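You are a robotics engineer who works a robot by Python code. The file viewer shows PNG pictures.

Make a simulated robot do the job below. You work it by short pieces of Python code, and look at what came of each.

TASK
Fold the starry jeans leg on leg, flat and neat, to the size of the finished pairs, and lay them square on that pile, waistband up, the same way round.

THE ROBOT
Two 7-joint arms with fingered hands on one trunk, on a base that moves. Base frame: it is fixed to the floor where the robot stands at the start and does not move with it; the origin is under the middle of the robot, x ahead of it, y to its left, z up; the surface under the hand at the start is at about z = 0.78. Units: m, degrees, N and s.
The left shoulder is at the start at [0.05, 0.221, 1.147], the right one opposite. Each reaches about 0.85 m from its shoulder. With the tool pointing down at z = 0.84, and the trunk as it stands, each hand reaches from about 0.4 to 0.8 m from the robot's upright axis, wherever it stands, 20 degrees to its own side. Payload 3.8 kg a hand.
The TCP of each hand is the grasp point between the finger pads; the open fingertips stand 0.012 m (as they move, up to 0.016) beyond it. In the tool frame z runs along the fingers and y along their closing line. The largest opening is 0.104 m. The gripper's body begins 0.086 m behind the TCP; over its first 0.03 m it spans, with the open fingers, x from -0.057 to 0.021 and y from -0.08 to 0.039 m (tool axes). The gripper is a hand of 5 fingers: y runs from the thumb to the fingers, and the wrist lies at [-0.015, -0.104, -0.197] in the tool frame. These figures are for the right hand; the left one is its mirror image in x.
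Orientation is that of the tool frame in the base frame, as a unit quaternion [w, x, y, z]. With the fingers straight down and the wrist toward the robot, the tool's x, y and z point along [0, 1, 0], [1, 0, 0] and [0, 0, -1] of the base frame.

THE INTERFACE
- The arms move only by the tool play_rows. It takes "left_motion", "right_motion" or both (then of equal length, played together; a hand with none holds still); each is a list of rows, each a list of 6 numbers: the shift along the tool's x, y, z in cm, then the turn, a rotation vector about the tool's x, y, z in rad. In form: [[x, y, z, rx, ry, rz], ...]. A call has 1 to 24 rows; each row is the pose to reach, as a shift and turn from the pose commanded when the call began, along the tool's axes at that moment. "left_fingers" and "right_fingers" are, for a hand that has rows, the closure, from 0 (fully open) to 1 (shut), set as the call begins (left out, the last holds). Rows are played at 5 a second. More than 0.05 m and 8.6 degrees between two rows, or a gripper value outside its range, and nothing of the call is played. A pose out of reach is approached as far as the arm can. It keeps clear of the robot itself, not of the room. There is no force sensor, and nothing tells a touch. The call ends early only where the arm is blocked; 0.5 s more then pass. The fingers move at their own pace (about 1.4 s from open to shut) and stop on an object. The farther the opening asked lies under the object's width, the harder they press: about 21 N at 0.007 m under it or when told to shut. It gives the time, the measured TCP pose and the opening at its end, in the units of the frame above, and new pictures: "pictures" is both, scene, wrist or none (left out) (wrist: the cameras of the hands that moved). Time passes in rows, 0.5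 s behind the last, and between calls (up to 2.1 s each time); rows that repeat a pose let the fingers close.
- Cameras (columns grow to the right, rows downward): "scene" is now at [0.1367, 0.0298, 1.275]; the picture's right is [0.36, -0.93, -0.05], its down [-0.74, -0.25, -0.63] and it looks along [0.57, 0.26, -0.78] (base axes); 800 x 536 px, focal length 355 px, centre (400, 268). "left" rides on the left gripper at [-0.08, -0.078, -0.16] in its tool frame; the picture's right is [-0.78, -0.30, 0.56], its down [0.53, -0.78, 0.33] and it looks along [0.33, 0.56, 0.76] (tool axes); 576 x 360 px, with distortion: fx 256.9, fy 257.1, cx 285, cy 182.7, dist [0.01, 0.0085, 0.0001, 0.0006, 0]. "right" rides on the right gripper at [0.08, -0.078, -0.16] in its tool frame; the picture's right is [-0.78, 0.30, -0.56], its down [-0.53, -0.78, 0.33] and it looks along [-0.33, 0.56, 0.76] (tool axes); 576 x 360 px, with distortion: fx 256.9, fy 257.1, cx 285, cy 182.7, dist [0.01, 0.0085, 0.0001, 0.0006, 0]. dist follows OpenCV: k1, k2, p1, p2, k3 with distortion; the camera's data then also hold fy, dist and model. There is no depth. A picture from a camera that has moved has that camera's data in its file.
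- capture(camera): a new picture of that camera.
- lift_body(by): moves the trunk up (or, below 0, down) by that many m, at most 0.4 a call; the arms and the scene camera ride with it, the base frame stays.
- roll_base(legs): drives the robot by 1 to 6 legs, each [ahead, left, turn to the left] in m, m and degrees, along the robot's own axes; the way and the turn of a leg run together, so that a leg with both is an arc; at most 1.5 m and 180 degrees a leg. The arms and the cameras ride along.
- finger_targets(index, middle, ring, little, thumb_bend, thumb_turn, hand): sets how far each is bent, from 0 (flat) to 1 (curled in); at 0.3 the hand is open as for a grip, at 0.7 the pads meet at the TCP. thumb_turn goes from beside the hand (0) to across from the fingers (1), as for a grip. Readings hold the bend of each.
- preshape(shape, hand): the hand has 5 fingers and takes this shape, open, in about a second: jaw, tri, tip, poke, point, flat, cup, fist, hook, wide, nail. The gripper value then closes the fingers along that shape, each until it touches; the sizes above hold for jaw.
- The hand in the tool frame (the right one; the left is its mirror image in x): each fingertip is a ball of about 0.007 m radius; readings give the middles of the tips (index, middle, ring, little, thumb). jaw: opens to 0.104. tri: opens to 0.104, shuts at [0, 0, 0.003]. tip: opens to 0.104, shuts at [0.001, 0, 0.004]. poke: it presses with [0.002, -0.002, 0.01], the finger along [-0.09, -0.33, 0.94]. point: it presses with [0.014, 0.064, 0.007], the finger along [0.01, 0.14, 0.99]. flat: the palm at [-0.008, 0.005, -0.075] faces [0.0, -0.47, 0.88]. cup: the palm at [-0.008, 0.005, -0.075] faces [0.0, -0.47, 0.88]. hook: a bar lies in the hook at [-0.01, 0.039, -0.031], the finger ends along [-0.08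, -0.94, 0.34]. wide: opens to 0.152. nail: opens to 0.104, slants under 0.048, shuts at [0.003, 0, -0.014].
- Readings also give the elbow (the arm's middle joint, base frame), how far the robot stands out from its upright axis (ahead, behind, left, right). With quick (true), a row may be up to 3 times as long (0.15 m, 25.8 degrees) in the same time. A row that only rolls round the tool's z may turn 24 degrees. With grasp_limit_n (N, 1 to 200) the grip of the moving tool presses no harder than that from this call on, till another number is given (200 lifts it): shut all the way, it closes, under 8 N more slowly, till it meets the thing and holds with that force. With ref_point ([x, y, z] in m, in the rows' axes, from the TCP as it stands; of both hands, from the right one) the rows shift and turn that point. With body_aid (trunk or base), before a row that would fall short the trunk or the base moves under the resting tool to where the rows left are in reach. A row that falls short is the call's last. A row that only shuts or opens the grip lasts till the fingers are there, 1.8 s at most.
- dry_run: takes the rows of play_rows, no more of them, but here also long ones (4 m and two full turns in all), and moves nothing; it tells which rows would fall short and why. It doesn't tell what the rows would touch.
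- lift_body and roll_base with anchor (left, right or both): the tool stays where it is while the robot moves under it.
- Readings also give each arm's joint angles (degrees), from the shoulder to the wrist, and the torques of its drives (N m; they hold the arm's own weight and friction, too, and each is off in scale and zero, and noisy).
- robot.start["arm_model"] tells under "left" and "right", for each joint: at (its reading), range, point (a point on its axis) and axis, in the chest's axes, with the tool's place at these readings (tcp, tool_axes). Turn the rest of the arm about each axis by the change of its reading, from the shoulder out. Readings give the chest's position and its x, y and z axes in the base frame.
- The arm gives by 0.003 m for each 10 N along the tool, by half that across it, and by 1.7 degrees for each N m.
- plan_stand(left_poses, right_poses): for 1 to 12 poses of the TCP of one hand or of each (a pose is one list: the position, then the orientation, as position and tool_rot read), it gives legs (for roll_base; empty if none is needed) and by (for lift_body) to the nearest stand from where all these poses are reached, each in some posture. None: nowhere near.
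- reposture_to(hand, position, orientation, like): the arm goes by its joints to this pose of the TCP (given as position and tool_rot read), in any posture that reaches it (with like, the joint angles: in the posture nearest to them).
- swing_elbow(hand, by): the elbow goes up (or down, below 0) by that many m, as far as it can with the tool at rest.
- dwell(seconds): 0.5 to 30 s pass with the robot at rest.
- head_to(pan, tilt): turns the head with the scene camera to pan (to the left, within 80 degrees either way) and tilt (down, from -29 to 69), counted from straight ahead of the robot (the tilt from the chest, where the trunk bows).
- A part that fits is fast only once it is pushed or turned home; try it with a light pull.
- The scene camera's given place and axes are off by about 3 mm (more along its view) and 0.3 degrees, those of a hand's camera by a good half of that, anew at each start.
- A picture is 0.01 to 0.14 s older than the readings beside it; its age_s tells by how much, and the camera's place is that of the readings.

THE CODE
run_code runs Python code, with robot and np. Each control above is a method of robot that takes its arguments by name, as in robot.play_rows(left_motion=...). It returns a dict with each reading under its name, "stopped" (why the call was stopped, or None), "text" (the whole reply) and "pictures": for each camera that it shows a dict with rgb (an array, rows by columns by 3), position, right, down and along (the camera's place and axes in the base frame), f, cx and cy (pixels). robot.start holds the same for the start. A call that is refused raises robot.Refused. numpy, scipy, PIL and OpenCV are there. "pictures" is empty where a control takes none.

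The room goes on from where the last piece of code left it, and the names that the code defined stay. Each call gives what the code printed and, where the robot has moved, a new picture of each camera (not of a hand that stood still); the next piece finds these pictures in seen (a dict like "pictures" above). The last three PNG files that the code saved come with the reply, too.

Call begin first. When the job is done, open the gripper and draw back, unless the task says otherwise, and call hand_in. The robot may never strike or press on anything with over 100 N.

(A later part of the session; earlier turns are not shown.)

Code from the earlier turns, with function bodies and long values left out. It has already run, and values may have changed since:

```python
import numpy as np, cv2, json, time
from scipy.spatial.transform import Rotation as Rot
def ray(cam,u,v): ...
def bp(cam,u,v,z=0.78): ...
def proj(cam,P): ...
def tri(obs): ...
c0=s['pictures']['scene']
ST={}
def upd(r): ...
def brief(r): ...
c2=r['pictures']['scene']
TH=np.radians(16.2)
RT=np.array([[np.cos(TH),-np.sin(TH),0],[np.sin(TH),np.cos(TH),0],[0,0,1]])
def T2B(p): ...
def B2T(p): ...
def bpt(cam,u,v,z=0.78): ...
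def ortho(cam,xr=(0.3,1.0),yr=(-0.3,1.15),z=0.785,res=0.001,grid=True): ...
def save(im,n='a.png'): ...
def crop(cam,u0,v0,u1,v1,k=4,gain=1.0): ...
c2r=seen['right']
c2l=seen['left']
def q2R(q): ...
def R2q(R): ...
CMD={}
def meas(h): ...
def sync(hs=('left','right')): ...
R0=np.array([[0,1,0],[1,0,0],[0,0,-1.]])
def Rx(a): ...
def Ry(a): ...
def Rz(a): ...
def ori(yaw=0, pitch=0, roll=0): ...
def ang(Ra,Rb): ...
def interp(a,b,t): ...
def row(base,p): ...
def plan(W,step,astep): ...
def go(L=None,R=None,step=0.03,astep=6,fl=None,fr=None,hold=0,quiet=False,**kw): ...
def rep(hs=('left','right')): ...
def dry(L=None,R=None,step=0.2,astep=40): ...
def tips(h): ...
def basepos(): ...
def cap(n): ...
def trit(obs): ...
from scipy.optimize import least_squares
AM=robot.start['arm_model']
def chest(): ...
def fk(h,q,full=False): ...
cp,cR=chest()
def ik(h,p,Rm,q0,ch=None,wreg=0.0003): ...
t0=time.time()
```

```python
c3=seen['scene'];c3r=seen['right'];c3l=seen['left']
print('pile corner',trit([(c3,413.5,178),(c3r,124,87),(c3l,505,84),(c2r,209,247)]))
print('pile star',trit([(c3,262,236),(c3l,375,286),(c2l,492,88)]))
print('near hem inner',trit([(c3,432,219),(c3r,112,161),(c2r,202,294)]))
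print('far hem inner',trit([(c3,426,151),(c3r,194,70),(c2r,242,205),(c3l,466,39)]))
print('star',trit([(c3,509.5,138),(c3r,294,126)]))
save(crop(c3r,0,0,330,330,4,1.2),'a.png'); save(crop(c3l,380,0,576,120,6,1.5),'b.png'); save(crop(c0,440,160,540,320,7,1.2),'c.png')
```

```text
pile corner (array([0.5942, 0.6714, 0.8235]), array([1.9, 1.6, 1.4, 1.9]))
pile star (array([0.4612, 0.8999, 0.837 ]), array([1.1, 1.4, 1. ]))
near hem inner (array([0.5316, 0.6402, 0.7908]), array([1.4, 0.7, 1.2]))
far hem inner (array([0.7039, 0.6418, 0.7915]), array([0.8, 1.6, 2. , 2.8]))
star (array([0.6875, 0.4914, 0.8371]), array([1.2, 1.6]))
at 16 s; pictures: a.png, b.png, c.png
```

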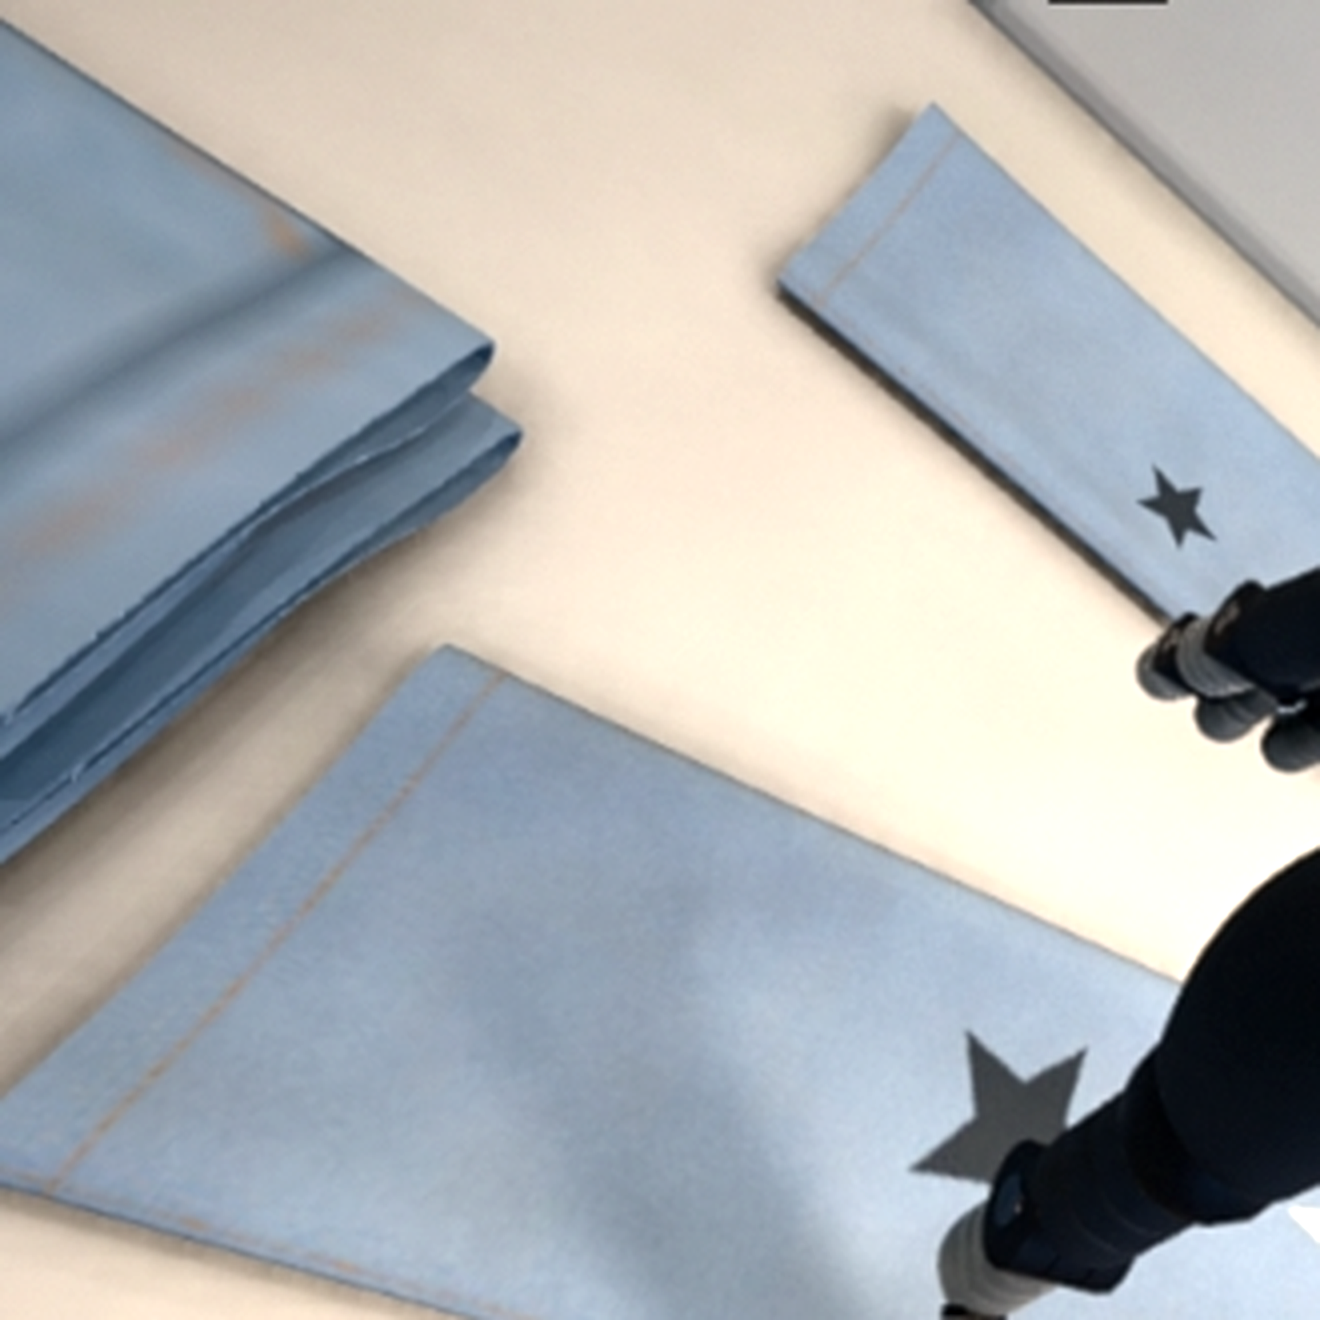

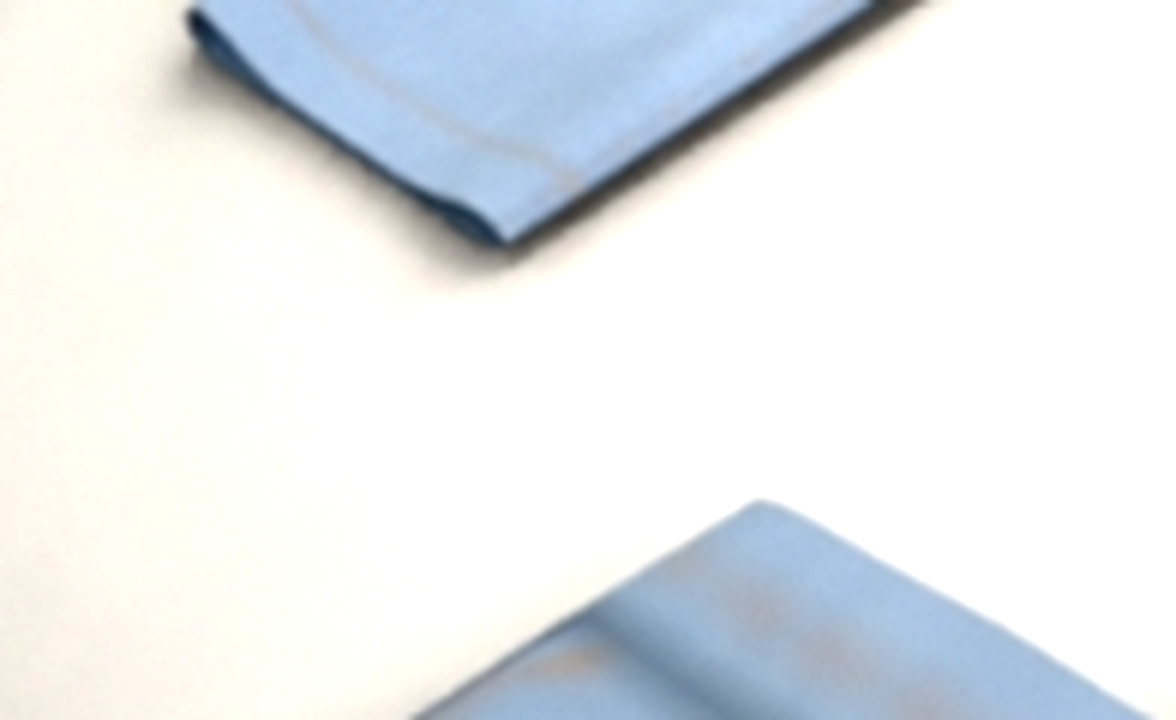

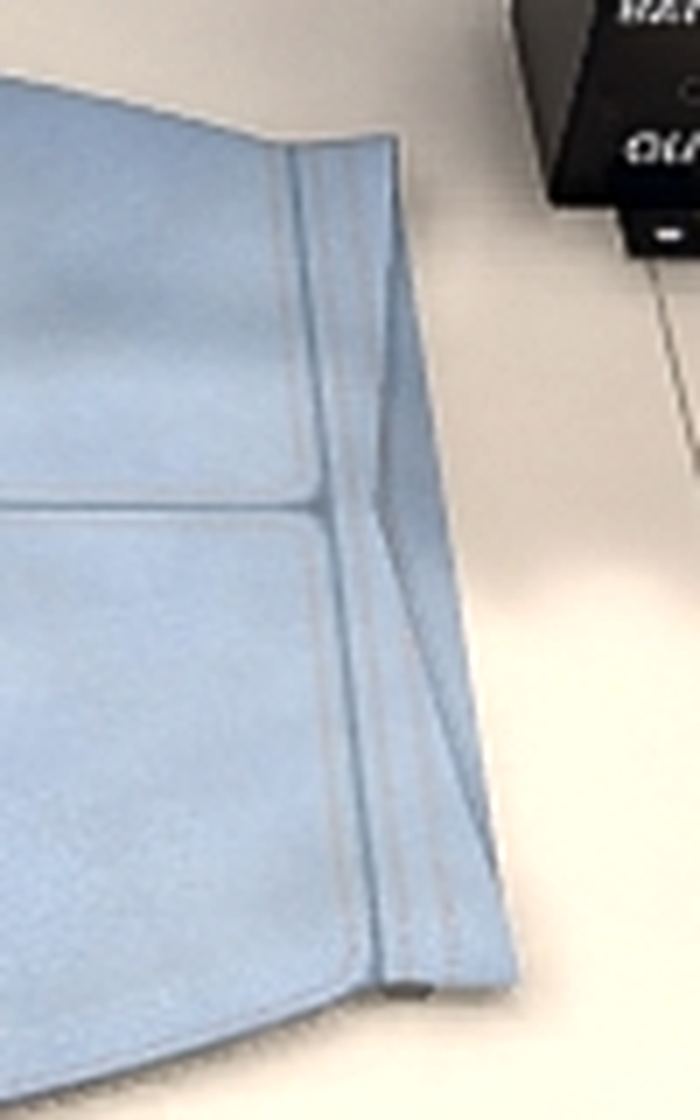

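```python
TIP={}
for c in [0,0.15,0.3,0.45,0.6,0.75,0.9,1.0]:
    go(R=(None,None),fr=c,hold=2,quiet=True)
    TIP[c]=np.array(ST['right_fingertips'])
    print(c,ST['right_gripper_width'],ST['right_bend'],np.round(TIP[c]*1000,1).tolist())
```

```text
0 0.1039 [0.3, 0.3, 0.3, 0.3, 0.3, 0.97] [[5.3, 57.9, 3.3], [-10.9, 59.1, 4.0], [-27.9, 58.4, 1.2], [-42.8, 57.1, -19.1], [0.3, -57.9, 1.8]]
0.15 0.0879 [0.36, 0.36, 0.36, 0.36, 0.37, 0.98] [[5.9, 51.1, 4.3], [-10.6, 50.8, 4.1], [-26.6, 51.6, 0.0], [-43.0, 51.9, -15.8], [-0.6, -50.5, 3.0]]
0.3 0.0745 [0.42, 0.42, 0.42, 0.42, 0.41, 0.99] [[6.4, 44.2, 4.0], [-10.8, 43.0, 3.6], [-26.8, 44.4, 0.2], [-42.1, 45.9, -14.5], [0.0, -44.5, 2.7]]
0.45 0.0568 [0.48, 0.48, 0.48, 0.49, 0.5, 1.0] [[5.3, 36.8, 3.8], [-10.3, 36.0, 3.9], [-26.5, 37.3, -0.1], [-42.0, 37.2, -12.5], [-0.2, -36.0, 1.8]]
0.6 0.041 [0.54, 0.54, 0.54, 0.54, 0.53, 1.0] [[6.1, 27.9, 4.1], [-10.7, 27.2, 3.3], [-26.9, 28.9, 0.1], [-42.7, 30.9, -12.7], [-0.2, -27.8, 2.7]]
0.75 0.0266 [0.6, 0.6, 0.6, 0.6, 0.59, 1.0] [[6.0, 20.5, 4.2], [-11.0, 18.7, 3.9], [-27.8, 21.4, 0.0], [-42.7, 22.3, -12.1], [-0.9, -20.2, 1.7]]
0.9 0.0106 [0.67, 0.66, 0.66, 0.66, 0.66, 1.0] [[6.2, 11.6, 3.4], [-11.1, 12.1, 4.4], [-27.0, 12.6, -0.9], [-43.0, 15.0, -11.9], [0.2, -13.3, 2.5]]
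1.0 0.0 [0.71, 0.72, 0.71, 0.71, 0.73, 1.0] [[7.2, 1.7, 2.6], [-11.2, 1.3, 2.8], [-27.3, 3.6, 1.9], [-42.7, 5.8, -12.0], [-1.0, 8.3, -1.2]]
at 27 s; pictures: scene, right
```

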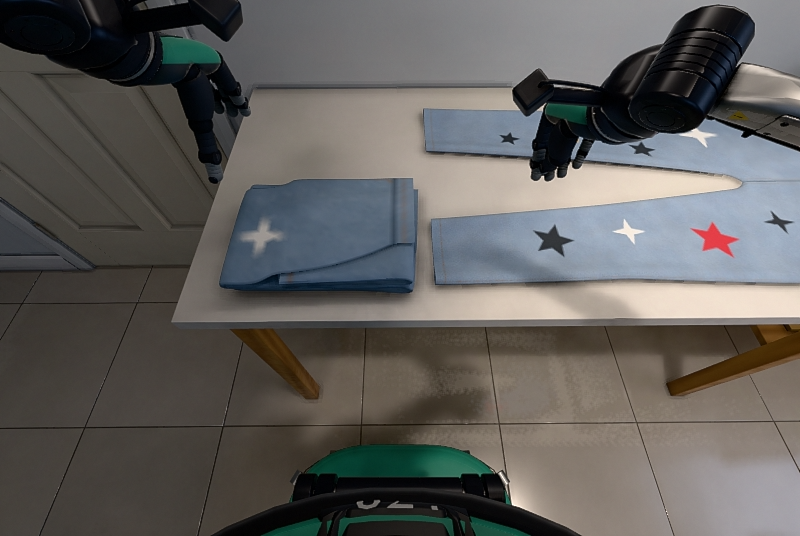

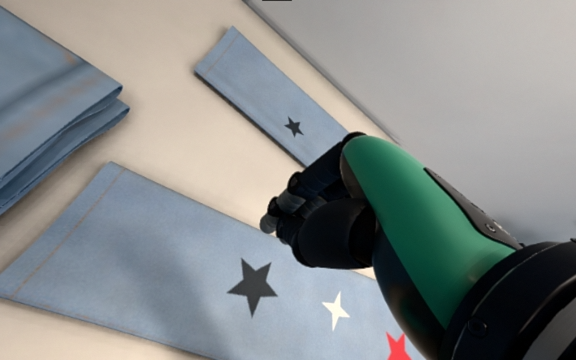

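```python
go(R=((0.62,0.55,0.86),ori()),fr=0.75)
go(R=((0.62,0.55,0.812),None),step=0.015,hold=2)
for z in np.arange(0.806,0.783,-0.002):
    go(R=((0.62,0.55,z),None),hold=1,quiet=True)
    p,_=meas('right'); print('%.3f'%z,p,'tipz',np.round(tips('right')[:,2]-0.007,4),ST['right_joint torques'],ST['right_bend'])
    if p[2]-z>0.002: break
```

```text
right t=28.7 p [0.6194 0.5492 0.8592] d(mm) [-0.6 -0.8 -0.8] da 0.2 w 0.0276 bend [0.6, 0.61, 0.6, 0.6, 0.59, 1.0] q [76.9, 40.5, -76.6, 91.4, -135.4, 66.4, -125.1] elb [0.2791 0.3061 1.07  ]
right t=29.9 p [0.6198 0.55   0.81  ] d(mm) [-0.2  0.  -2. ] da 0.2 w 0.0276 bend [0.6, 0.61, 0.6, 0.6, 0.59, 1.0] q [73.1, 38.9, -78.7, 87.9, -139.4, 61.2, -123.2] elb [0.2759 0.311  1.0485]
0.806 [0.621  0.5497 0.8048] tipz [0.7935 0.7929 0.798  0.8104 0.7945] [16.23, 1.02, 6.63, 3.95, -0.67, -0.46, 0.06] [0.6, 0.61, 0.6, 0.6, 0.59, 1.0]
0.804 [0.6205 0.5498 0.8029] tipz [0.7916 0.791  0.7961 0.8085 0.7926] [16.15, 0.93, 6.63, 4.1, -0.73, -0.49, 0.04] [0.6, 0.61, 0.6, 0.6, 0.59, 1.0]
0.802 [0.6207 0.5496 0.7993] tipz [0.788  0.7874 0.7925 0.8049 0.789 ] [17.11, 1.0, 6.93, 4.3, -0.63, -0.4, 0.02] [0.6, 0.61, 0.6, 0.6, 0.59, 1.0]
0.800 [0.621  0.5501 0.8004] tipz [0.7891 0.7885 0.7936 0.806  0.7901] [15.99, 2.03, 6.65, 4.54, -0.69, -0.35, 0.1] [0.6, 0.61, 0.6, 0.6, 0.59, 1.0]
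0.798 [0.6199 0.5486 0.7973] tipz [0.786  0.7854 0.7905 0.8029 0.787 ] [16.33, 0.87, 7.08, 3.99, -0.72, -0.47, 0.08] [0.6, 0.61, 0.6, 0.6, 0.59, 1.0]
0.796 [0.6194 0.5502 0.7949] tipz [0.7836 0.783  0.7881 0.8005 0.7846] [16.08, 0.9, 6.63, 4.0, -0.71, -0.47, 0.1] [0.6, 0.61, 0.6, 0.6, 0.59, 1.0]
0.794 [0.6213 0.5507 0.7926] tipz [0.7813 0.7807 0.7858 0.7982 0.7823] [16.12, 1.76, 6.77, 4.47, -0.73, -0.45, 0.07] [0.6, 0.61, 0.6, 0.6, 0.59, 1.0]
0.792 [0.6212 0.5509 0.793 ] tipz [0.7817 0.7811 0.7862 0.7986 0.7827] [15.43, 0.82, 6.01, 3.57, -0.62, -0.43, 0.05] [0.6, 0.61, 0.6, 0.6, 0.59, 1.0]
0.790 [0.6209 0.551  0.7928] tipz [0.7816 0.781  0.7861 0.7985 0.7835] [13.64, 1.36, 4.95, 3.98, -0.27, -0.21, -0.01] [0.6, 0.61, 0.6, 0.6, 0.59, 1.0]
at 35 s; pictures: scene, right
```

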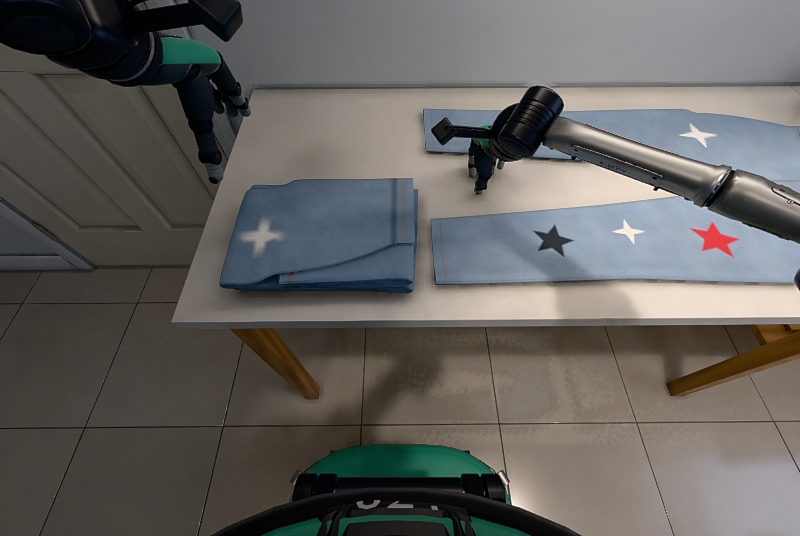

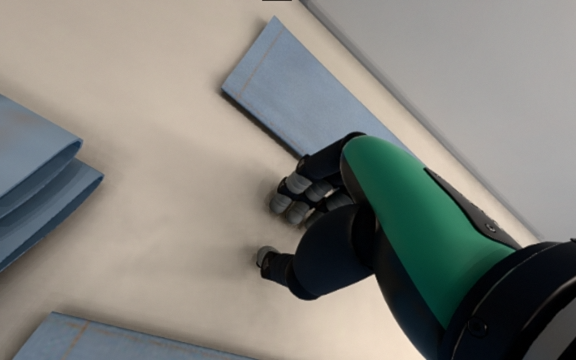

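```python
ZT=0.781
go(R=[((0.62,0.55,0.86),None),((0.55,0.45,0.95),ori(20))],fr=0.3)
print(dry(R=((0.36,0.30,0.95),ori(115,20))))
for h,p,Rm in [('right',(0.36,0.30,0.95),ori(115,20)),('right',(0.40,0.40,0.95),ori(115,20))]:
    print(ik(h,p,Rm,ST[h+'_joint angles']))
```

```text
right t=37.4 p [0.5509 0.4501 0.9492] d(mm) [ 0.9  0.1 -0.8] da 0.1 w 0.0738 bend [0.42, 0.42, 0.42, 0.43, 0.42, 0.99] q [80.3, 67.2, -69.3, 108.1, -108.2, 61.1, -158.1] elb [0.1855 0.2145 1.1116]
right hand would fall short: row 1, 2, 3 (row 1: joint 7 at its end (1 is at the shoulder); short by 0.058 m and 23.0 degrees; another posture of the arm reaches the last pose; with body_aid the robot looks for a place from which the rows are in reach)
right fingertips at the last pose, as now bent (base frame): [[0.23, 0.415, 0.96], [0.242, 0.427, 0.96], [0.256, 0.438, 0.963], [0.27, 0.445, 0.977], [0.289, 0.357, 0.931]]
(array([ -36.,  143.,  -22.,   79., -160., -101., -157.]), 0.0058, 5.5, array([0.2269, 0.2889, 1.2892]))
(array([ 104.,   46., -143.,   50., -160., -111., -125.]), 0.0653, 29.8, array([0.2663, 0.2762, 1.1457]))
at 37 s; pictures: scene, right
```

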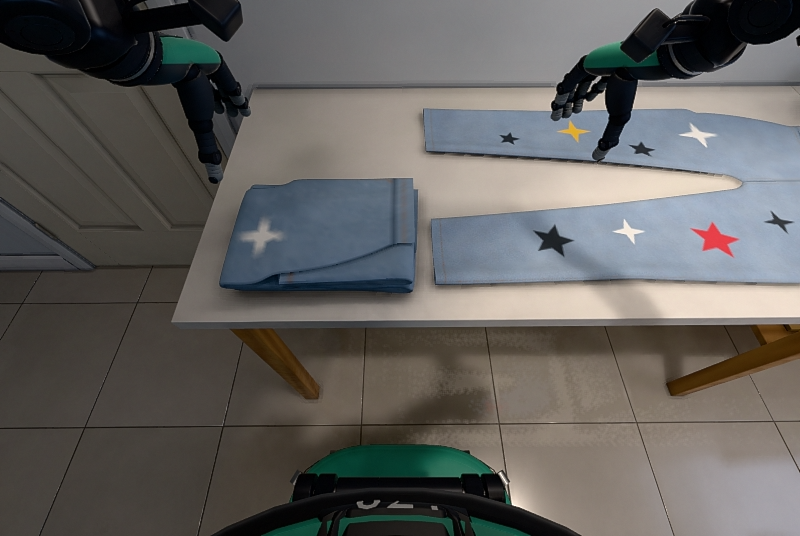

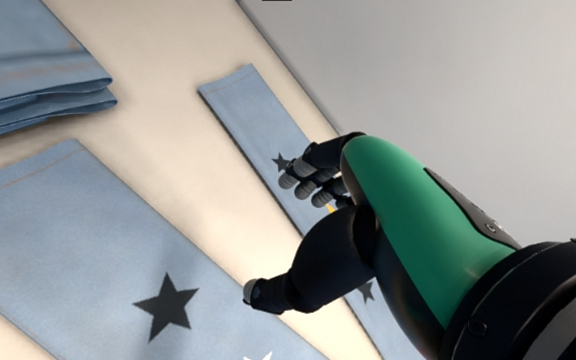

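```python
def _rv(a,t):
    K=np.array([[0,-a[2],a[1]],[a[2],0,-a[0]],[-a[1],a[0],0]]); return np.eye(3)+np.sin(t)*K+(1-np.cos(t))*K@K
_M={h:dict(a=[np.array(x)/np.linalg.norm(x) for x in AM[h]['axis']],p=[np.array(x) for x in AM[h]['point']],at=np.array(AM[h]['at']),rg=np.array(AM[h]['range']),tcp=np.array(AM[h]['tcp']),ax=np.array(AM[h]['tool_axes']).T) for h in AM}
def fkj(h,q):
    m=_M[h]; Rm=np.eye(3); t=np.zeros(3); P=[];A=[]
    for i in range(7):
        P.append(Rm@m['p'][i]+t); A.append(Rm@m['a'][i])
        Ri=_rv(m['a'][i],np.radians(q[i]-m['at'][i])); t=t+Rm@(m['p'][i]-Ri@m['p'][i]); Rm=Rm@Ri
    x=Rm@m['tcp']+t; P=np.array(P);A=np.array(A)
    return x,Rm@m['ax'],np.vstack([np.cross(A,x-P).T,A.T*0.25]),P
def ik2(h,p,Rm,q0,ch=None,it=60,center=0.15):
    cp,cR=ch if ch is not None else chest()
    pc=cR.T@(np.array(p)-cp); Rc=cR.T@Rm; rg=_M[h]['rg']; mid=rg.mean(1); half=(rg[:,1]-rg[:,0])/2
    q=np.clip(np.array(q0,float),rg[:,0]+3,rg[:,1]-3)
    for k in range(it):
        x,Rx_,J,P=fkj(h,q)
        e=np.r_[pc-x,cv2.Rodrigues(Rc@Rx_.T)[0].ravel()*0.25]
        Jp=J.T@np.linalg.inv(J@J.T+4e-4*np.eye(6))
        u=(q-mid)/half; g=-center*u**3*(k<it-10)
        dq=Jp@e+(np.eye(7)-Jp@J)@g
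        dq=dq/max(1,np.abs(dq).max()/0.3)
        q=np.clip(q+np.degrees(dq),rg[:,0]+3,rg[:,1]-3)
    x,Rx_,J,P=fkj(h,q)
    return q,np.linalg.norm(pc-x)+np.radians(ang(Rx_,Rc))*0.25,np.minimum(q-rg[:,0],rg[:,1]-q).min(),cp+cR@P[3]
def sols(h,p,Rm,ch=None,n=14,show=True):
    rg=_M[h]['rg']; rs=np.random.RandomState(0); out=[]
    sg=1 if h=='left' else -1
    for i in range(n):
        q0=[rs.uniform(0,90),rs.uniform(20,80),sg*rs.uniform(20,90),rs.uniform(60,120),rs.uniform(-140,140),rs.uniform(-90,90),rs.uniform(-150,150)]
        q,e,m,el=ik2(h,p,Rm,q0,ch)
        if e<0.004 and not any(np.abs(q[4:]-o[0][4:]).max()<60 for o in out): out.append((q,e,m,el))
    out.sort(key=lambda o:-o[2])
    if show:
        for q,e,m,el in out: print('    ',np.round(q),'margin %.0f'%m,'elbow',np.round(el,2))
    return out
cp,cR=chest(); CH0=(np.array([cp[0]-basepos()[0][0],0,cp[2]]),Rz(-basepos()[1])@cR)
for yaw in [-90,-45,0,45,90,135,180]:
    print('right yaw',yaw); sols('right',(0.5,-0.15,0.80),ori(yaw),CH0)
for yaw in [45,0,-45,-90]:
    print('left yaw',yaw); sols('left',(0.5,0.15,0.80),ori(yaw),CH0)
```

```text
right yaw -90
     [ 100.   20. -118.   86. -101.   97.  -23.] margin 18 elbow [ 0.33 -0.3   1.14]
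     [  81.   25.  -92.   86.   58. -112.  151.] margin 3 elbow [ 0.31 -0.32  1.06]
right yaw -45
     [  98.   34. -115.  107. -129.   86.  -53.] margin 29 elbow [ 0.3  -0.36  1.13]
     [  21.   -0.  -22.  107.  -30. -101.   57.] margin 14 elbow [ 0.14 -0.21  0.87]
     [  17.   -9.  -16.  107.  142.   96. -130.] margin 14 elbow [ 0.12 -0.17  0.87]
right yaw 0
     [ 34.  41. -43. 115.  20. -78.  50.] margin 29 elbow [ 0.17 -0.4   0.95]
     [  78.   54.  -93.  116. -146.   65. -104.] margin 18 elbow [ 0.23 -0.44  1.08]
right yaw 45
     [ 63.  58. -74. 107.  67. -45.   4.] margin 37 elbow [ 0.2  -0.46  1.05]
     [ 112.   51. -133.  107. -104.   21. -161.] margin 11 elbow [ 0.25 -0.44  1.18]
     [  28.   38.  -26.  107. -128.   69.  167.] margin 5 elbow [ 0.15 -0.39  0.93]
right yaw 90
     [ 79.  50. -88.  87. -67.  57. 114.] margin 57 elbow [ 0.25 -0.43  1.08]
     [ 56.  45. -55.  87.  94. -71. -62.] margin 44 elbow [ 0.23 -0.41  1.01]
right yaw 135
     [ 82.  33. -90.  64. -63.  87.  72.] margin 28 elbow [ 0.3  -0.36  1.08]
     [  69.   31.  -66.   64.  100.  -97. -105.] margin 18 elbow [ 0.29 -0.35  1.03]
right yaw 180
     [  88.   19. -101.   53.  -69.  104.   34.] margin 11 elbow [ 0.33 -0.29  1.09]
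     [  79.   19.  -82.   53.   96. -111. -144.] margin 4 elbow [ 0.32 -0.29  1.06]
left yaw 45
     [  94.   36. -110.  107. -132.   89.  -55.] margin 26 elbow [0.3  0.37 1.12]
     [  21.   -0.  -22.  107.  -30. -101.   57.] margin 14 elbow [0.14 0.21 0.87]
     [  17.   -9.  -16.  107.  142.   96. -130.] margin 14 elbow [0.12 0.17 0.87]
left yaw 0
     [ 20.  23. -24. 116.   9. -83.  31.] margin 28 elbow [0.13 0.33 0.88]
     [  70.   54.  -85.  115. -148.   67. -107.] margin 16 elbow [0.22 0.44 1.06]
left yaw -45
     [ 26.  35. -23. 107.  50. -72. -15.] margin 37 elbow [0.15 0.38 0.92]
     [  23.   29.  -18.  107. -134.   76.  161.] margin 11 elbow [0.14 0.35 0.9 ]
left yaw -90
     [ 57.  46. -57.  87. -85.  70. 117.] margin 45 elbow [0.23 0.41 1.01]
     [ 46.  38. -39.  87.  83. -80. -63.] margin 35 elbow [0.21 0.39 0.97]
at 37 s; pictures: none, as the robot has not moved
```

```python
def repost(h,p,Rm,like):
    r=upd(robot.reposture_to(hand=h,position=[float(x) for x in T2B(p)],orientation=[float(x) for x in R2q(RT@Rm)],like=[float(x) for x in like]))
    sync([h]); print(r['stopped']); rep([h])
by=basepos()[0][1]
for h,p,Rm in [('right',(0.52,by-0.28,1.03),ori(15,20)),('left',(0.52,by+0.28,1.03),ori(-15,20))]:
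    q,e,m,el=ik2(h,p,Rm,[34,41,-43,115,20,-78,50]); print(np.round(q),e,m,el)
go(R=((0.52,by-0.28,1.05),ori(10,10)),L=((0.52,by+0.28,1.05),ori(-10,10)))
for h,p,Rm in [('right',(0.52,by-0.28,1.05),ori(15,20)),('left',(0.52,by+0.28,1.05),ori(-15,20))]:
    q,e,m,el=ik2(h,p,Rm,[34,41,-43,115,20,-78,50])
    try: repost(h,p,Rm,q)
    except robot.Refused as ex: print(h,'refused',ex)
```

```text
[ 31.  83. -14. 126.  65. -49.  30.] 7.294749917495636e-07 18.20855990585204 [0.0907 0.1851 1.1192]
[ 26.  87. -11. 126.  65. -46.  32.] 9.765028321963242e-07 17.747425533405305 [0.0884 1.2076 1.1337]
left t=38.7 p [0.5201 0.9739 1.0491] d(mm) [ 0.1 -2.  -0.9] da 0.2 w 0.1035 bend [0.3, 0.3, 0.3, 0.3, 0.3, 0.97] q [-20.9, 102.7, 38.9, 121.5, 77.3, -52.1, 38.0] elb [0.1131 1.198  1.2086]
right t=38.7 p [0.5205 0.4152 1.0484] d(mm) [ 0.5 -0.7 -1.6] da 0.2 w 0.0738 bend [0.42, 0.42, 0.42, 0.43, 0.42, 0.99] q [84.5, 79.8, -61.6, 120.9, -108.9, 63.7, -146.2] elb [0.1296 0.192  1.1389]
None
right t=42.9 p [0.5198 0.4161 1.0498] d(mm) [0. 0. 0.] da 0.0 w 0.0739 bend [0.42, 0.42, 0.42, 0.43, 0.42, 0.99] q [33.0, 82.1, -13.4, 125.6, 66.2, -51.8, 28.9] elb [0.0952 0.1869 1.1202]
None
left t=45.0 p [0.5189 0.9754 1.0492] d(mm) [0. 0. 0.] da 0.0 w 0.1035 bend [0.3, 0.3, 0.3, 0.3, 0.3, 0.97] q [-5.5, 91.3, 28.9, 126.5, 73.2, -48.7, 31.1] elb [0.0959 1.2081 1.1357]
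at 45 s; pictures: scene, right, left
```

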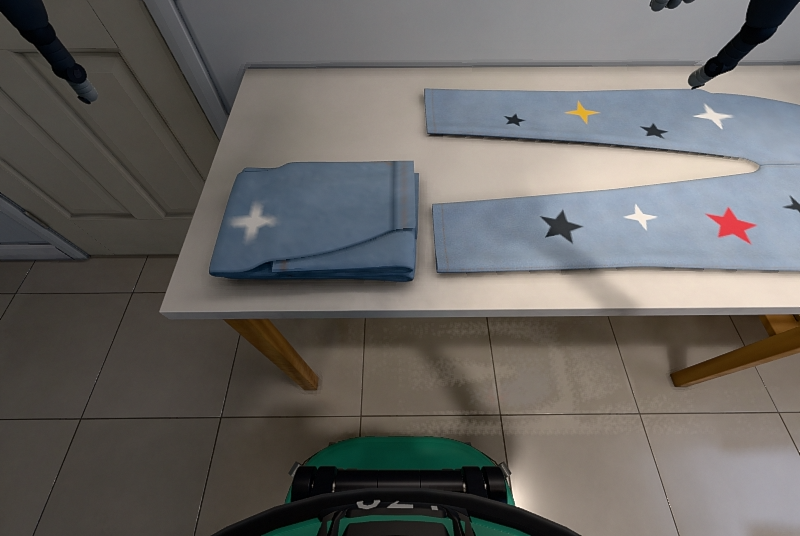

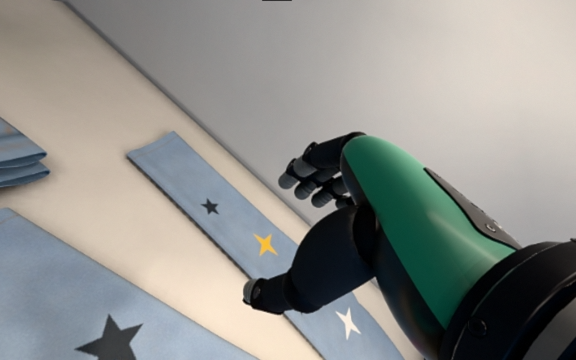

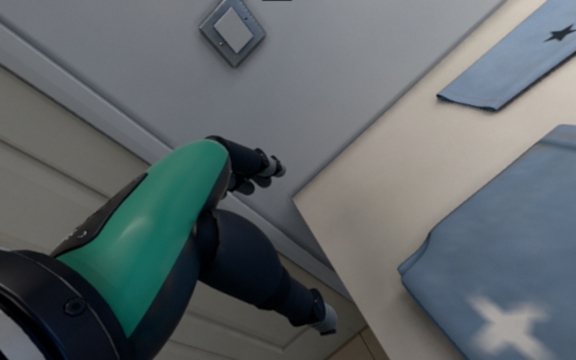

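```python
print(chest(),ST['trunk travel left (down, up)'])
W=[((0.50,0.40,0.95),ori(60,10)),((0.40,0.40,0.93),ori(120,20))]
print(dry(R=W))
go(R=W,fr=0)
print(ST['stands out'])
```

```text
(array([0.02  , 0.6956, 1.1284]), array([[ 0.9859,  0.0053,  0.1669],
       [-0.0052,  1.    , -0.001 ],
       [-0.167 ,  0.0001,  0.986 ]])) [-0.225, 0.231]
every row is in reach
right fingertips at the last pose, as now bent (base frame): [[0.238, 0.52, 0.942], [0.249, 0.533, 0.942], [0.262, 0.545, 0.945], [0.275, 0.553, 0.958], [0.302, 0.467, 0.912]]
right t=49.2 p [0.3999 0.4001 0.93  ] d(mm) [-0.1  0.1  0. ] da 0.4 w 0.0959 bend [0.31, 0.3, 0.3, 0.31, 0.35, 0.97] q [51.8, 63.5, -33.8, 88.1, 128.8, -110.3, -90.5] elb [0.1751 0.2208 1.0316]
[0.588, 0.348, 0.58, 0.545]
at 49 s; pictures: scene, right
```

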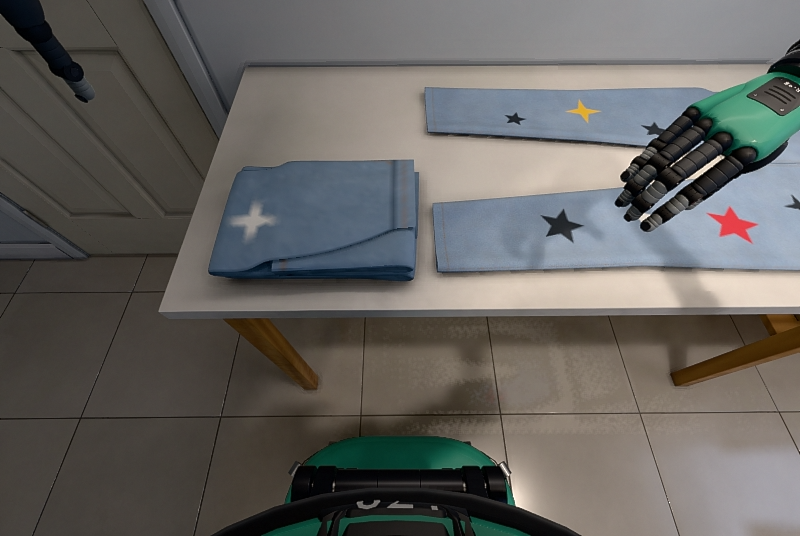

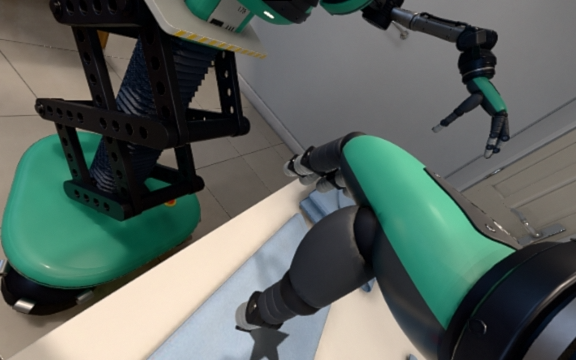

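```python
cb=seen['right']; sc=seen['scene']
def symm(uvA,uvB):
    by=basepos()[0][1]
    def f(x):
        return np.r_[proj(cb,T2B([x[0],by-x[2],x[1]]))[0]-uvA, proj(cb,T2B([x[0],by+x[2],x[1]]))[0]-uvB]
    o=least_squares(f,[0.15,0.6,0.1]); return o.x,o.fun
print('upper hinge',symm([178,133],[245,127]))
print('lower hinge',symm([122,212],[201,183]))
print('plate',symm([165,32],[266,57]))
print(trit([(cb,178,133),(sc,503,482)]),trit([(cb,245,127),(sc,297,482)]))
save(crop(cb,0,0,300,300,4,1.5))
```

```text
upper hinge (array([0.1463, 0.7293, 0.1056]), array([ 0.1302,  1.0347, -0.1809, -1.4183]))
lower hinge (array([0.1395, 0.4549, 0.1265]), array([-0.0829, -0.2314,  0.1129,  0.3136]))
plate (array([0.0668, 0.873 , 0.1423]), array([ 0.3047, -1.0785, -0.484 ,  1.7656]))
(array([0.1469, 0.5756, 0.7423]), array([4.4, 7.2])) (array([0.1405, 0.8247, 0.7139]), array([0.6, 1.4]))
at 49 s; pictures: a.png
```

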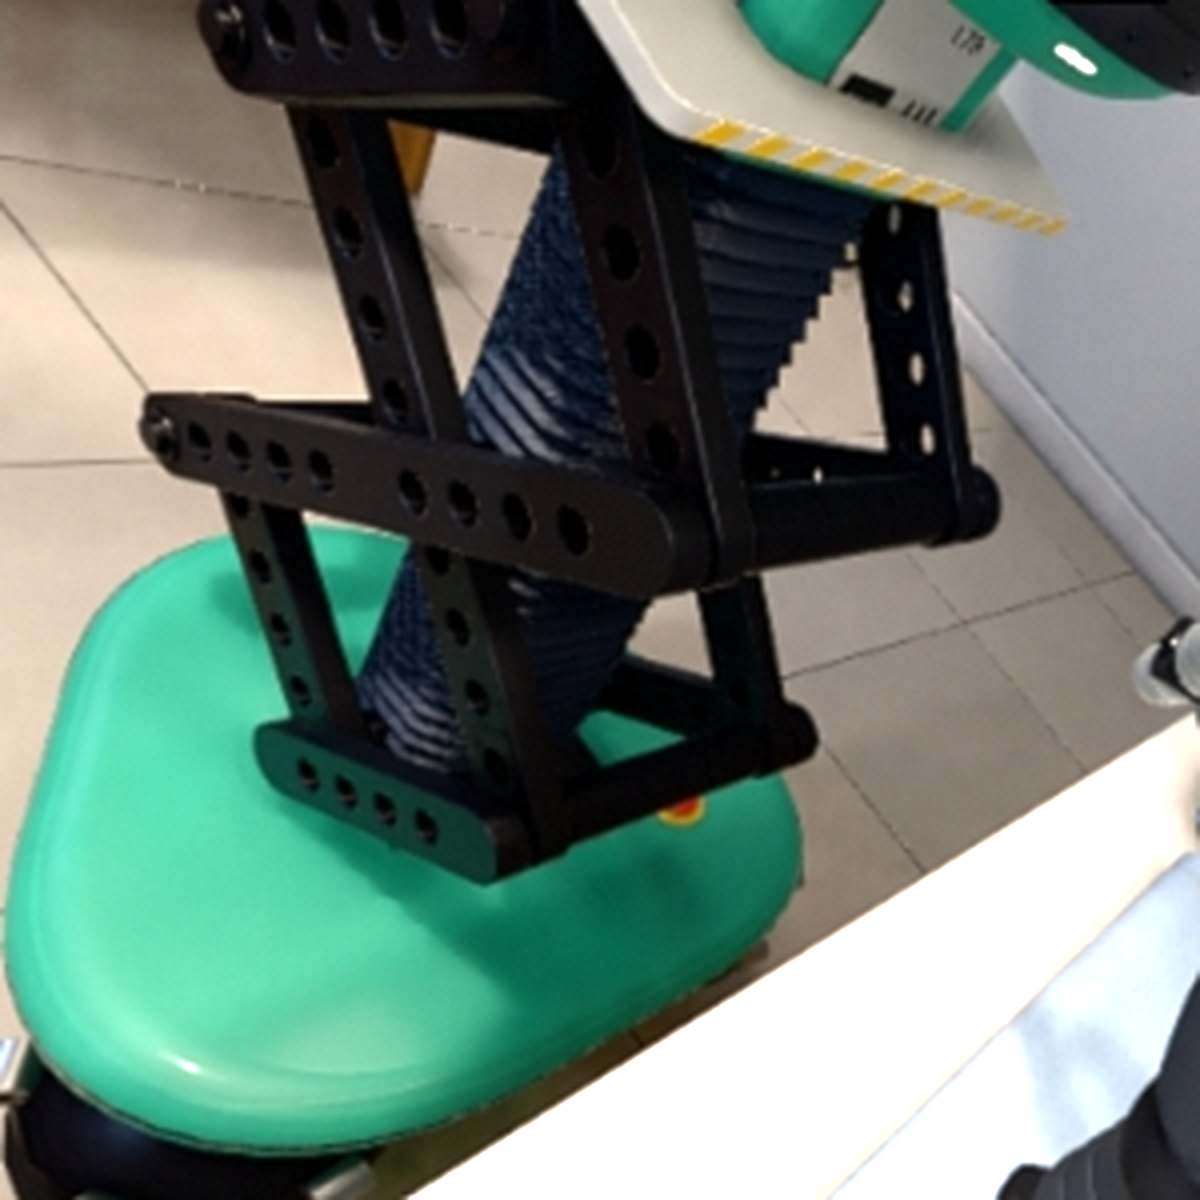

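```python
go(R=[((0.48,0.38,1.0),ori(60,10)),((0.50,by-0.30,1.03),ori(15,15))],fr=0)
def drive(X,Y,hd=0):
    (x,y),h=basepos(); d=Rz(-h)@np.array([X-x,Y-y,0])
    legs=[[float(d[0]),float(d[1]),0]]
    if abs(hd-h)>0.7: legs.append([0,0,float(hd-h)])
    r=upd(robot.roll_base(legs=legs)); sync(); print(r['stopped'],basepos()); return r
drive(0.0,0.29); r=drive(0.10,0.29)
r=upd(robot.head_to(pan=0,tilt=55))
c4=r['pictures']['scene']; save(ortho(c4,z=0.789))
print(chest())
```

```text
right t=55.6 p [0.4998 0.3952 1.03  ] d(mm) [-0.2 -0.8  0. ] da 0.3 w 0.0959 bend [0.31, 0.3, 0.3, 0.31, 0.35, 0.97] q [44.3, 94.7, -23.4, 126.2, 79.9, -48.3, 25.9] elb [0.0716 0.1816 1.152 ]
None (array([0.0041, 0.2914]), np.float64(-0.29999999999999893))
None (array([0.0972, 0.2923]), np.float64(-0.29999999999999893))
(array([0.1172, 0.2912, 1.1297]), array([[ 0.986 ,  0.0054,  0.1668],
       [-0.0053,  1.    , -0.001 ],
       [-0.1668,  0.    ,  0.986 ]]))
at 61 s; pictures: scene, right, left, a.png
```

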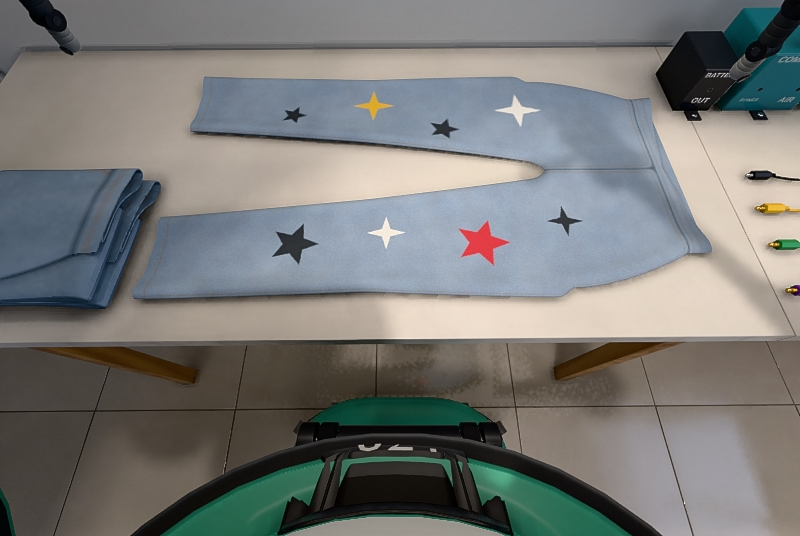

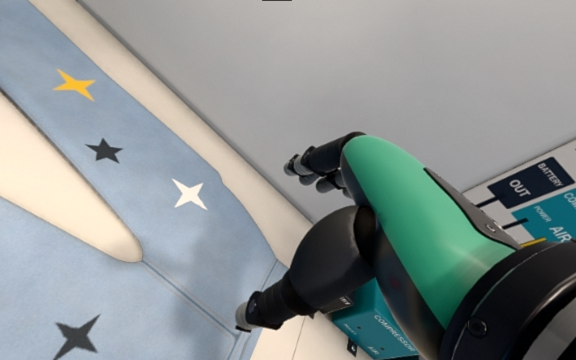

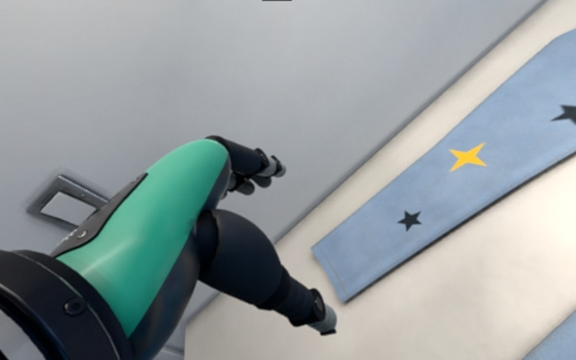

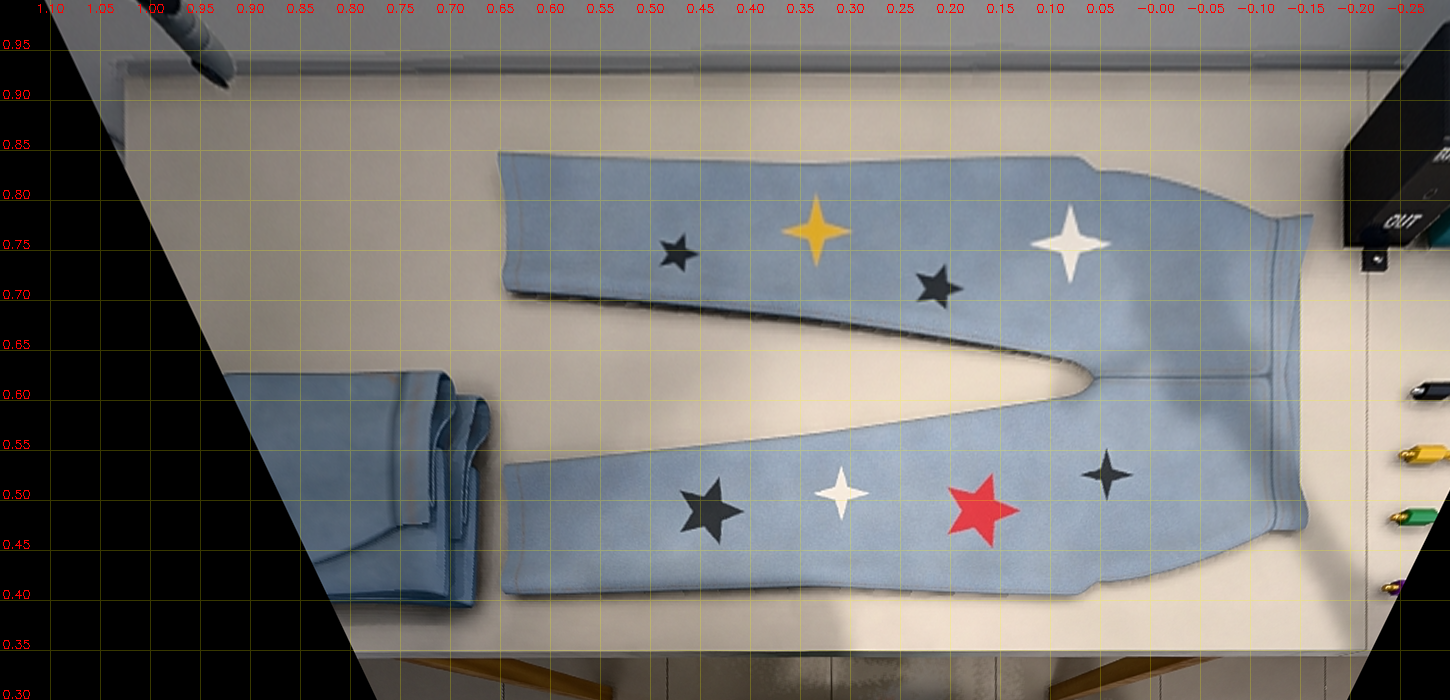

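```python
for h,ys,xs in [('left',0.605,(0.427,0.62,0.85)),('right',-0.03,(0.45,0.62,0.82))]:
    q=[34,41,-43,115,20,-78,50]
    for x,z in zip(xs,(0.793,0.95,0.80)):
        for pt in (20,0,-20,-40):
            qq,e,m,el=ik2(h,(x,ys,z),ori(0,pt),q); print(h,x,z,pt,np.round(qq),'err %.3f margin %.0f'%(e,m),np.round(el,2))
go(L=((0.427,0.605,0.86),ori(0,6)),R=((0.46,-0.03,0.88),ori(0,6)),fl=0.55,fr=0.55)
print(chest())
```

```text
left 0.427 0.793 20 [ 26. 111. -78. 141. -41. -48. 126.] err 0.089 margin 3 [0.14 0.8  1.2 ]
left 0.427 0.793 0 [ 32. 112. -65. 141.  16. -37.  87.] err 0.079 margin 3 [0.14 0.79 1.21]
left 0.427 0.793 -20 [ 18. 104. -37. 137.  63. -50.  54.] err 0.000 margin 7 [0.18 0.8  1.18]
left 0.427 0.793 -40 [ 32.  81. -39. 122.  76. -83.  38.] err 0.000 margin 22 [0.2  0.8  1.07]
left 0.62 0.95 20 [ 22.  94. -19. 130.  40. -45.  63.] err 0.000 margin 14 [0.18 0.8  1.14]
left 0.62 0.95 0 [ 55.  75. -36. 117.  63. -74.  38.] err 0.000 margin 27 [0.24 0.79 1.07]
left 0.62 0.95 -20 [ 81.  65. -59.  99.  75. -90.  31.] err 0.000 margin 25 [0.3  0.76 1.09]
left 0.62 0.95 -40 [  94.   52.  -74.   77.   85. -103.   24.] err 0.000 margin 12 [0.36 0.72 1.11]
left 0.85 0.8 20 [ 56.  34. -39.  61.  33. -35.  19.] err 0.000 margin 57 [0.36 0.66 0.97]
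left 0.85 0.8 0 [ 74.  22. -40.  33.  44. -52.   1.] err 0.000 margin 31 [0.42 0.6  1.02]
left 0.85 0.8 -20 [ 80.  19. -45.  26.  46. -66.   0.] err 0.065 margin 24 [0.43 0.59 1.05]
left 0.85 0.8 -40 [ 83.  17. -46.  22.  44. -82.  -1.] err 0.143 margin 20 [0.44 0.57 1.06]
right 0.45 0.793 20 [ 27. 108. -74. 141. -35. -44. 122.] err 0.042 margin 3 [ 0.14 -0.22  1.19]
right 0.45 0.793 0 [ 28. 108. -57. 141.  22. -37.  82.] err 0.016 margin 3 [ 0.15 -0.22  1.19]
right 0.45 0.793 -20 [ 14.  98. -29. 132.  65. -54.  49.] err 0.000 margin 12 [ 0.18 -0.22  1.15]
right 0.45 0.793 -40 [ 41.  77. -46. 117.  76. -85.  35.] err 0.000 margin 27 [ 0.22 -0.21  1.06]
right 0.62 0.95 20 [ 22.  93. -18. 129.  41. -44.  61.] err 0.000 margin 15 [ 0.18 -0.22  1.14]
right 0.62 0.95 0 [ 55.  74. -37. 116.  63. -73.  36.] err 0.000 margin 28 [ 0.24 -0.21  1.07]
right 0.62 0.95 -20 [ 81.  64. -59.  98.  75. -90.  30.] err 0.000 margin 25 [ 0.3  -0.18  1.09]
right 0.62 0.95 -40 [  94.   52.  -74.   76.   85. -103.   23.] err 0.000 margin 12 [ 0.36 -0.14  1.11]
right 0.82 0.8 20 [ 51.  39. -38.  70.  32. -37.  23.] err 0.000 margin 62 [ 0.33 -0.1   0.96]
right 0.82 0.8 0 [ 67.  30. -42.  51.  45. -56.   8.] err 0.000 margin 49 [ 0.39 -0.06  1.  ]
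right 0.82 0.8 -20 [ 81.  18. -43.  23.  45. -69.  -2.] err 0.035 margin 21 [ 0.43 -0.    1.05]
right 0.82 0.8 -40 [ 83.  17. -46.  22.  44. -84.  -2.] err 0.115 margin 20 [0.43 0.   1.06]
STOP None {'left': np.float64(0.13735221560074237), 'right': np.float64(0.10187128341521774)}
low a turn about the tool's z of: [210.0, 0.0]
right joints allow a turn about the tool's z of: [20.0, -10.0]
trunk travel left (down, up): [-0.204, 0.252]
robot x, y, heading: [0.0115, 0.3077, 15.9]
stands out: [0.492, 0.389, 0.558, 0.572]
chest position: [0.031, 0.3122, 1.1297]
chest axes: [[0.9484, 0.27, -0.1664], [-0.2738, 0.9618, 0.0001], [0.1601, 0.0455, 0.9861]]
head pan, tilt: [-0.1, 55.1]
left t=64.8 p [0.5232 0.5883 0.9566] d(mm) [0. 0. 0.] da 0.0 w 0.0462 bend [0.53, 0.52, 0.52, 0.52, 0.53, 1.0] q [-17.7, 58.9, 36.8, 143.8, 56.1, -69.2, 26.1] elb [0.1162 0.7727 0.9903]
right t=64.8 p [ 0.5278 -0.0195  0.9553] d(mm) [0. 0. 0.] da 0.0 w 0.0462 bend [0.52, 0.51, 0.52, 0.52, 0.54, 1.0] q [45.5, 113.8, -41.2, 140.8, 64.5, -34.2, 49.3] elb [ 0.1138 -0.2043  1.2203]
(array([0.1169, 0.2912, 1.1297]), array([[ 0.9861,  0.0054,  0.1664],
       [-0.0053,  1.    , -0.001 ],
       [-0.1664,  0.0001,  0.9861]]))
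at 65 s; pictures: scene, right, left
```

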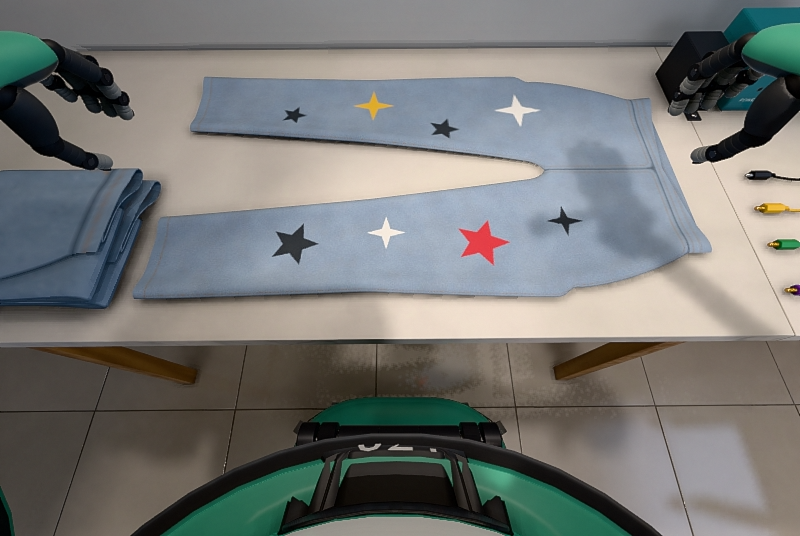

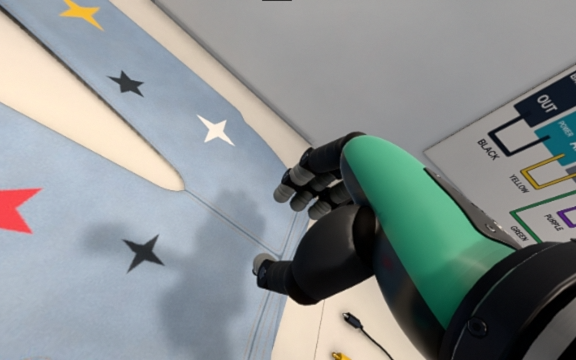

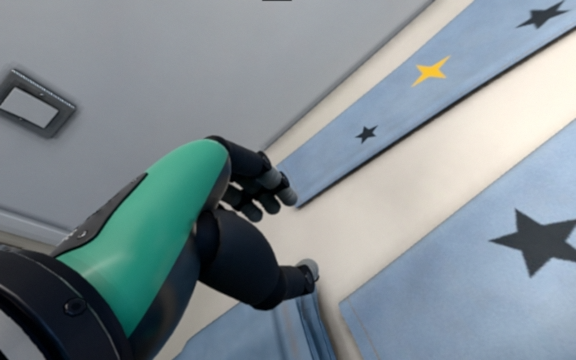

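```python
go(L=((0.60,0.60,0.96),ori(0,6)),R=((0.60,-0.02,0.96),ori(0,6)))
drive(-0.01,0.29)
for h,p in [('left',(0.427,0.605,0.793)),('right',(0.45,-0.03,0.793))]:
    for pt in (30,6):
        qq,e,m,el=ik2(h,p,ori(0,pt),[34,41,-43,115,20,-78,50]); print(h,pt,np.round(qq),'err %.3f margin %.0f'%(e,m),np.round(el,2))
print(dry(L=((0.427,0.605,0.793),ori(0,6)),R=((0.45,-0.03,0.793),ori(0,6))))
```

```text
left t=66.0 p [0.6003 0.5999 0.9596] d(mm) [ 0.3 -0.1 -0.4] da 0.3 w 0.047 bend [0.52, 0.52, 0.52, 0.52, 0.51, 1.0] q [-7.1, 100.4, 17.7, 126.0, 66.3, -53.8, 51.4] elb [0.2015 0.7969 1.172 ]
right t=66.0 p [ 0.5984 -0.0194  0.9606] d(mm) [-1.6  0.6  0.6] da 0.4 w 0.0458 bend [0.52, 0.52, 0.52, 0.52, 0.53, 1.0] q [42.2, 81.5, -25.3, 125.5, 60.9, -66.9, 42.8] elb [ 0.2055 -0.2161  1.0878]
None (array([-0.006 ,  0.2898]), np.float64(0.0))
left 30 [ 13.  96. -53. 134. -38. -48. 122.] err 0.000 margin 10 [0.07 0.8  1.13]
left 6 [ 16.  96. -38. 132.  24. -40.  76.] err 0.000 margin 12 [0.08 0.8  1.14]
right 30 [  7.  92. -43. 130. -33. -44. 117.] err 0.000 margin 14 [ 0.07 -0.23  1.11]
right 6 [ 12.  88. -29. 127.  30. -43.  65.] err 0.000 margin 17 [ 0.08 -0.22  1.1 ]
every row is in reach
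left fingertips at the last pose, as now bent (base frame): [[0.271, 0.702, 0.794], [0.268, 0.718, 0.794], [0.263, 0.733, 0.798], [0.259, 0.748, 0.81], [0.211, 0.69, 0.788]]
right fingertips at the last pose, as now bent (base frame): [[0.467, 0.111, 0.793], [0.472, 0.094, 0.793], [0.477, 0.078, 0.797], [0.481, 0.064, 0.809], [0.41, 0.088, 0.787]]
at 68 s; pictures: scene, right, left
```

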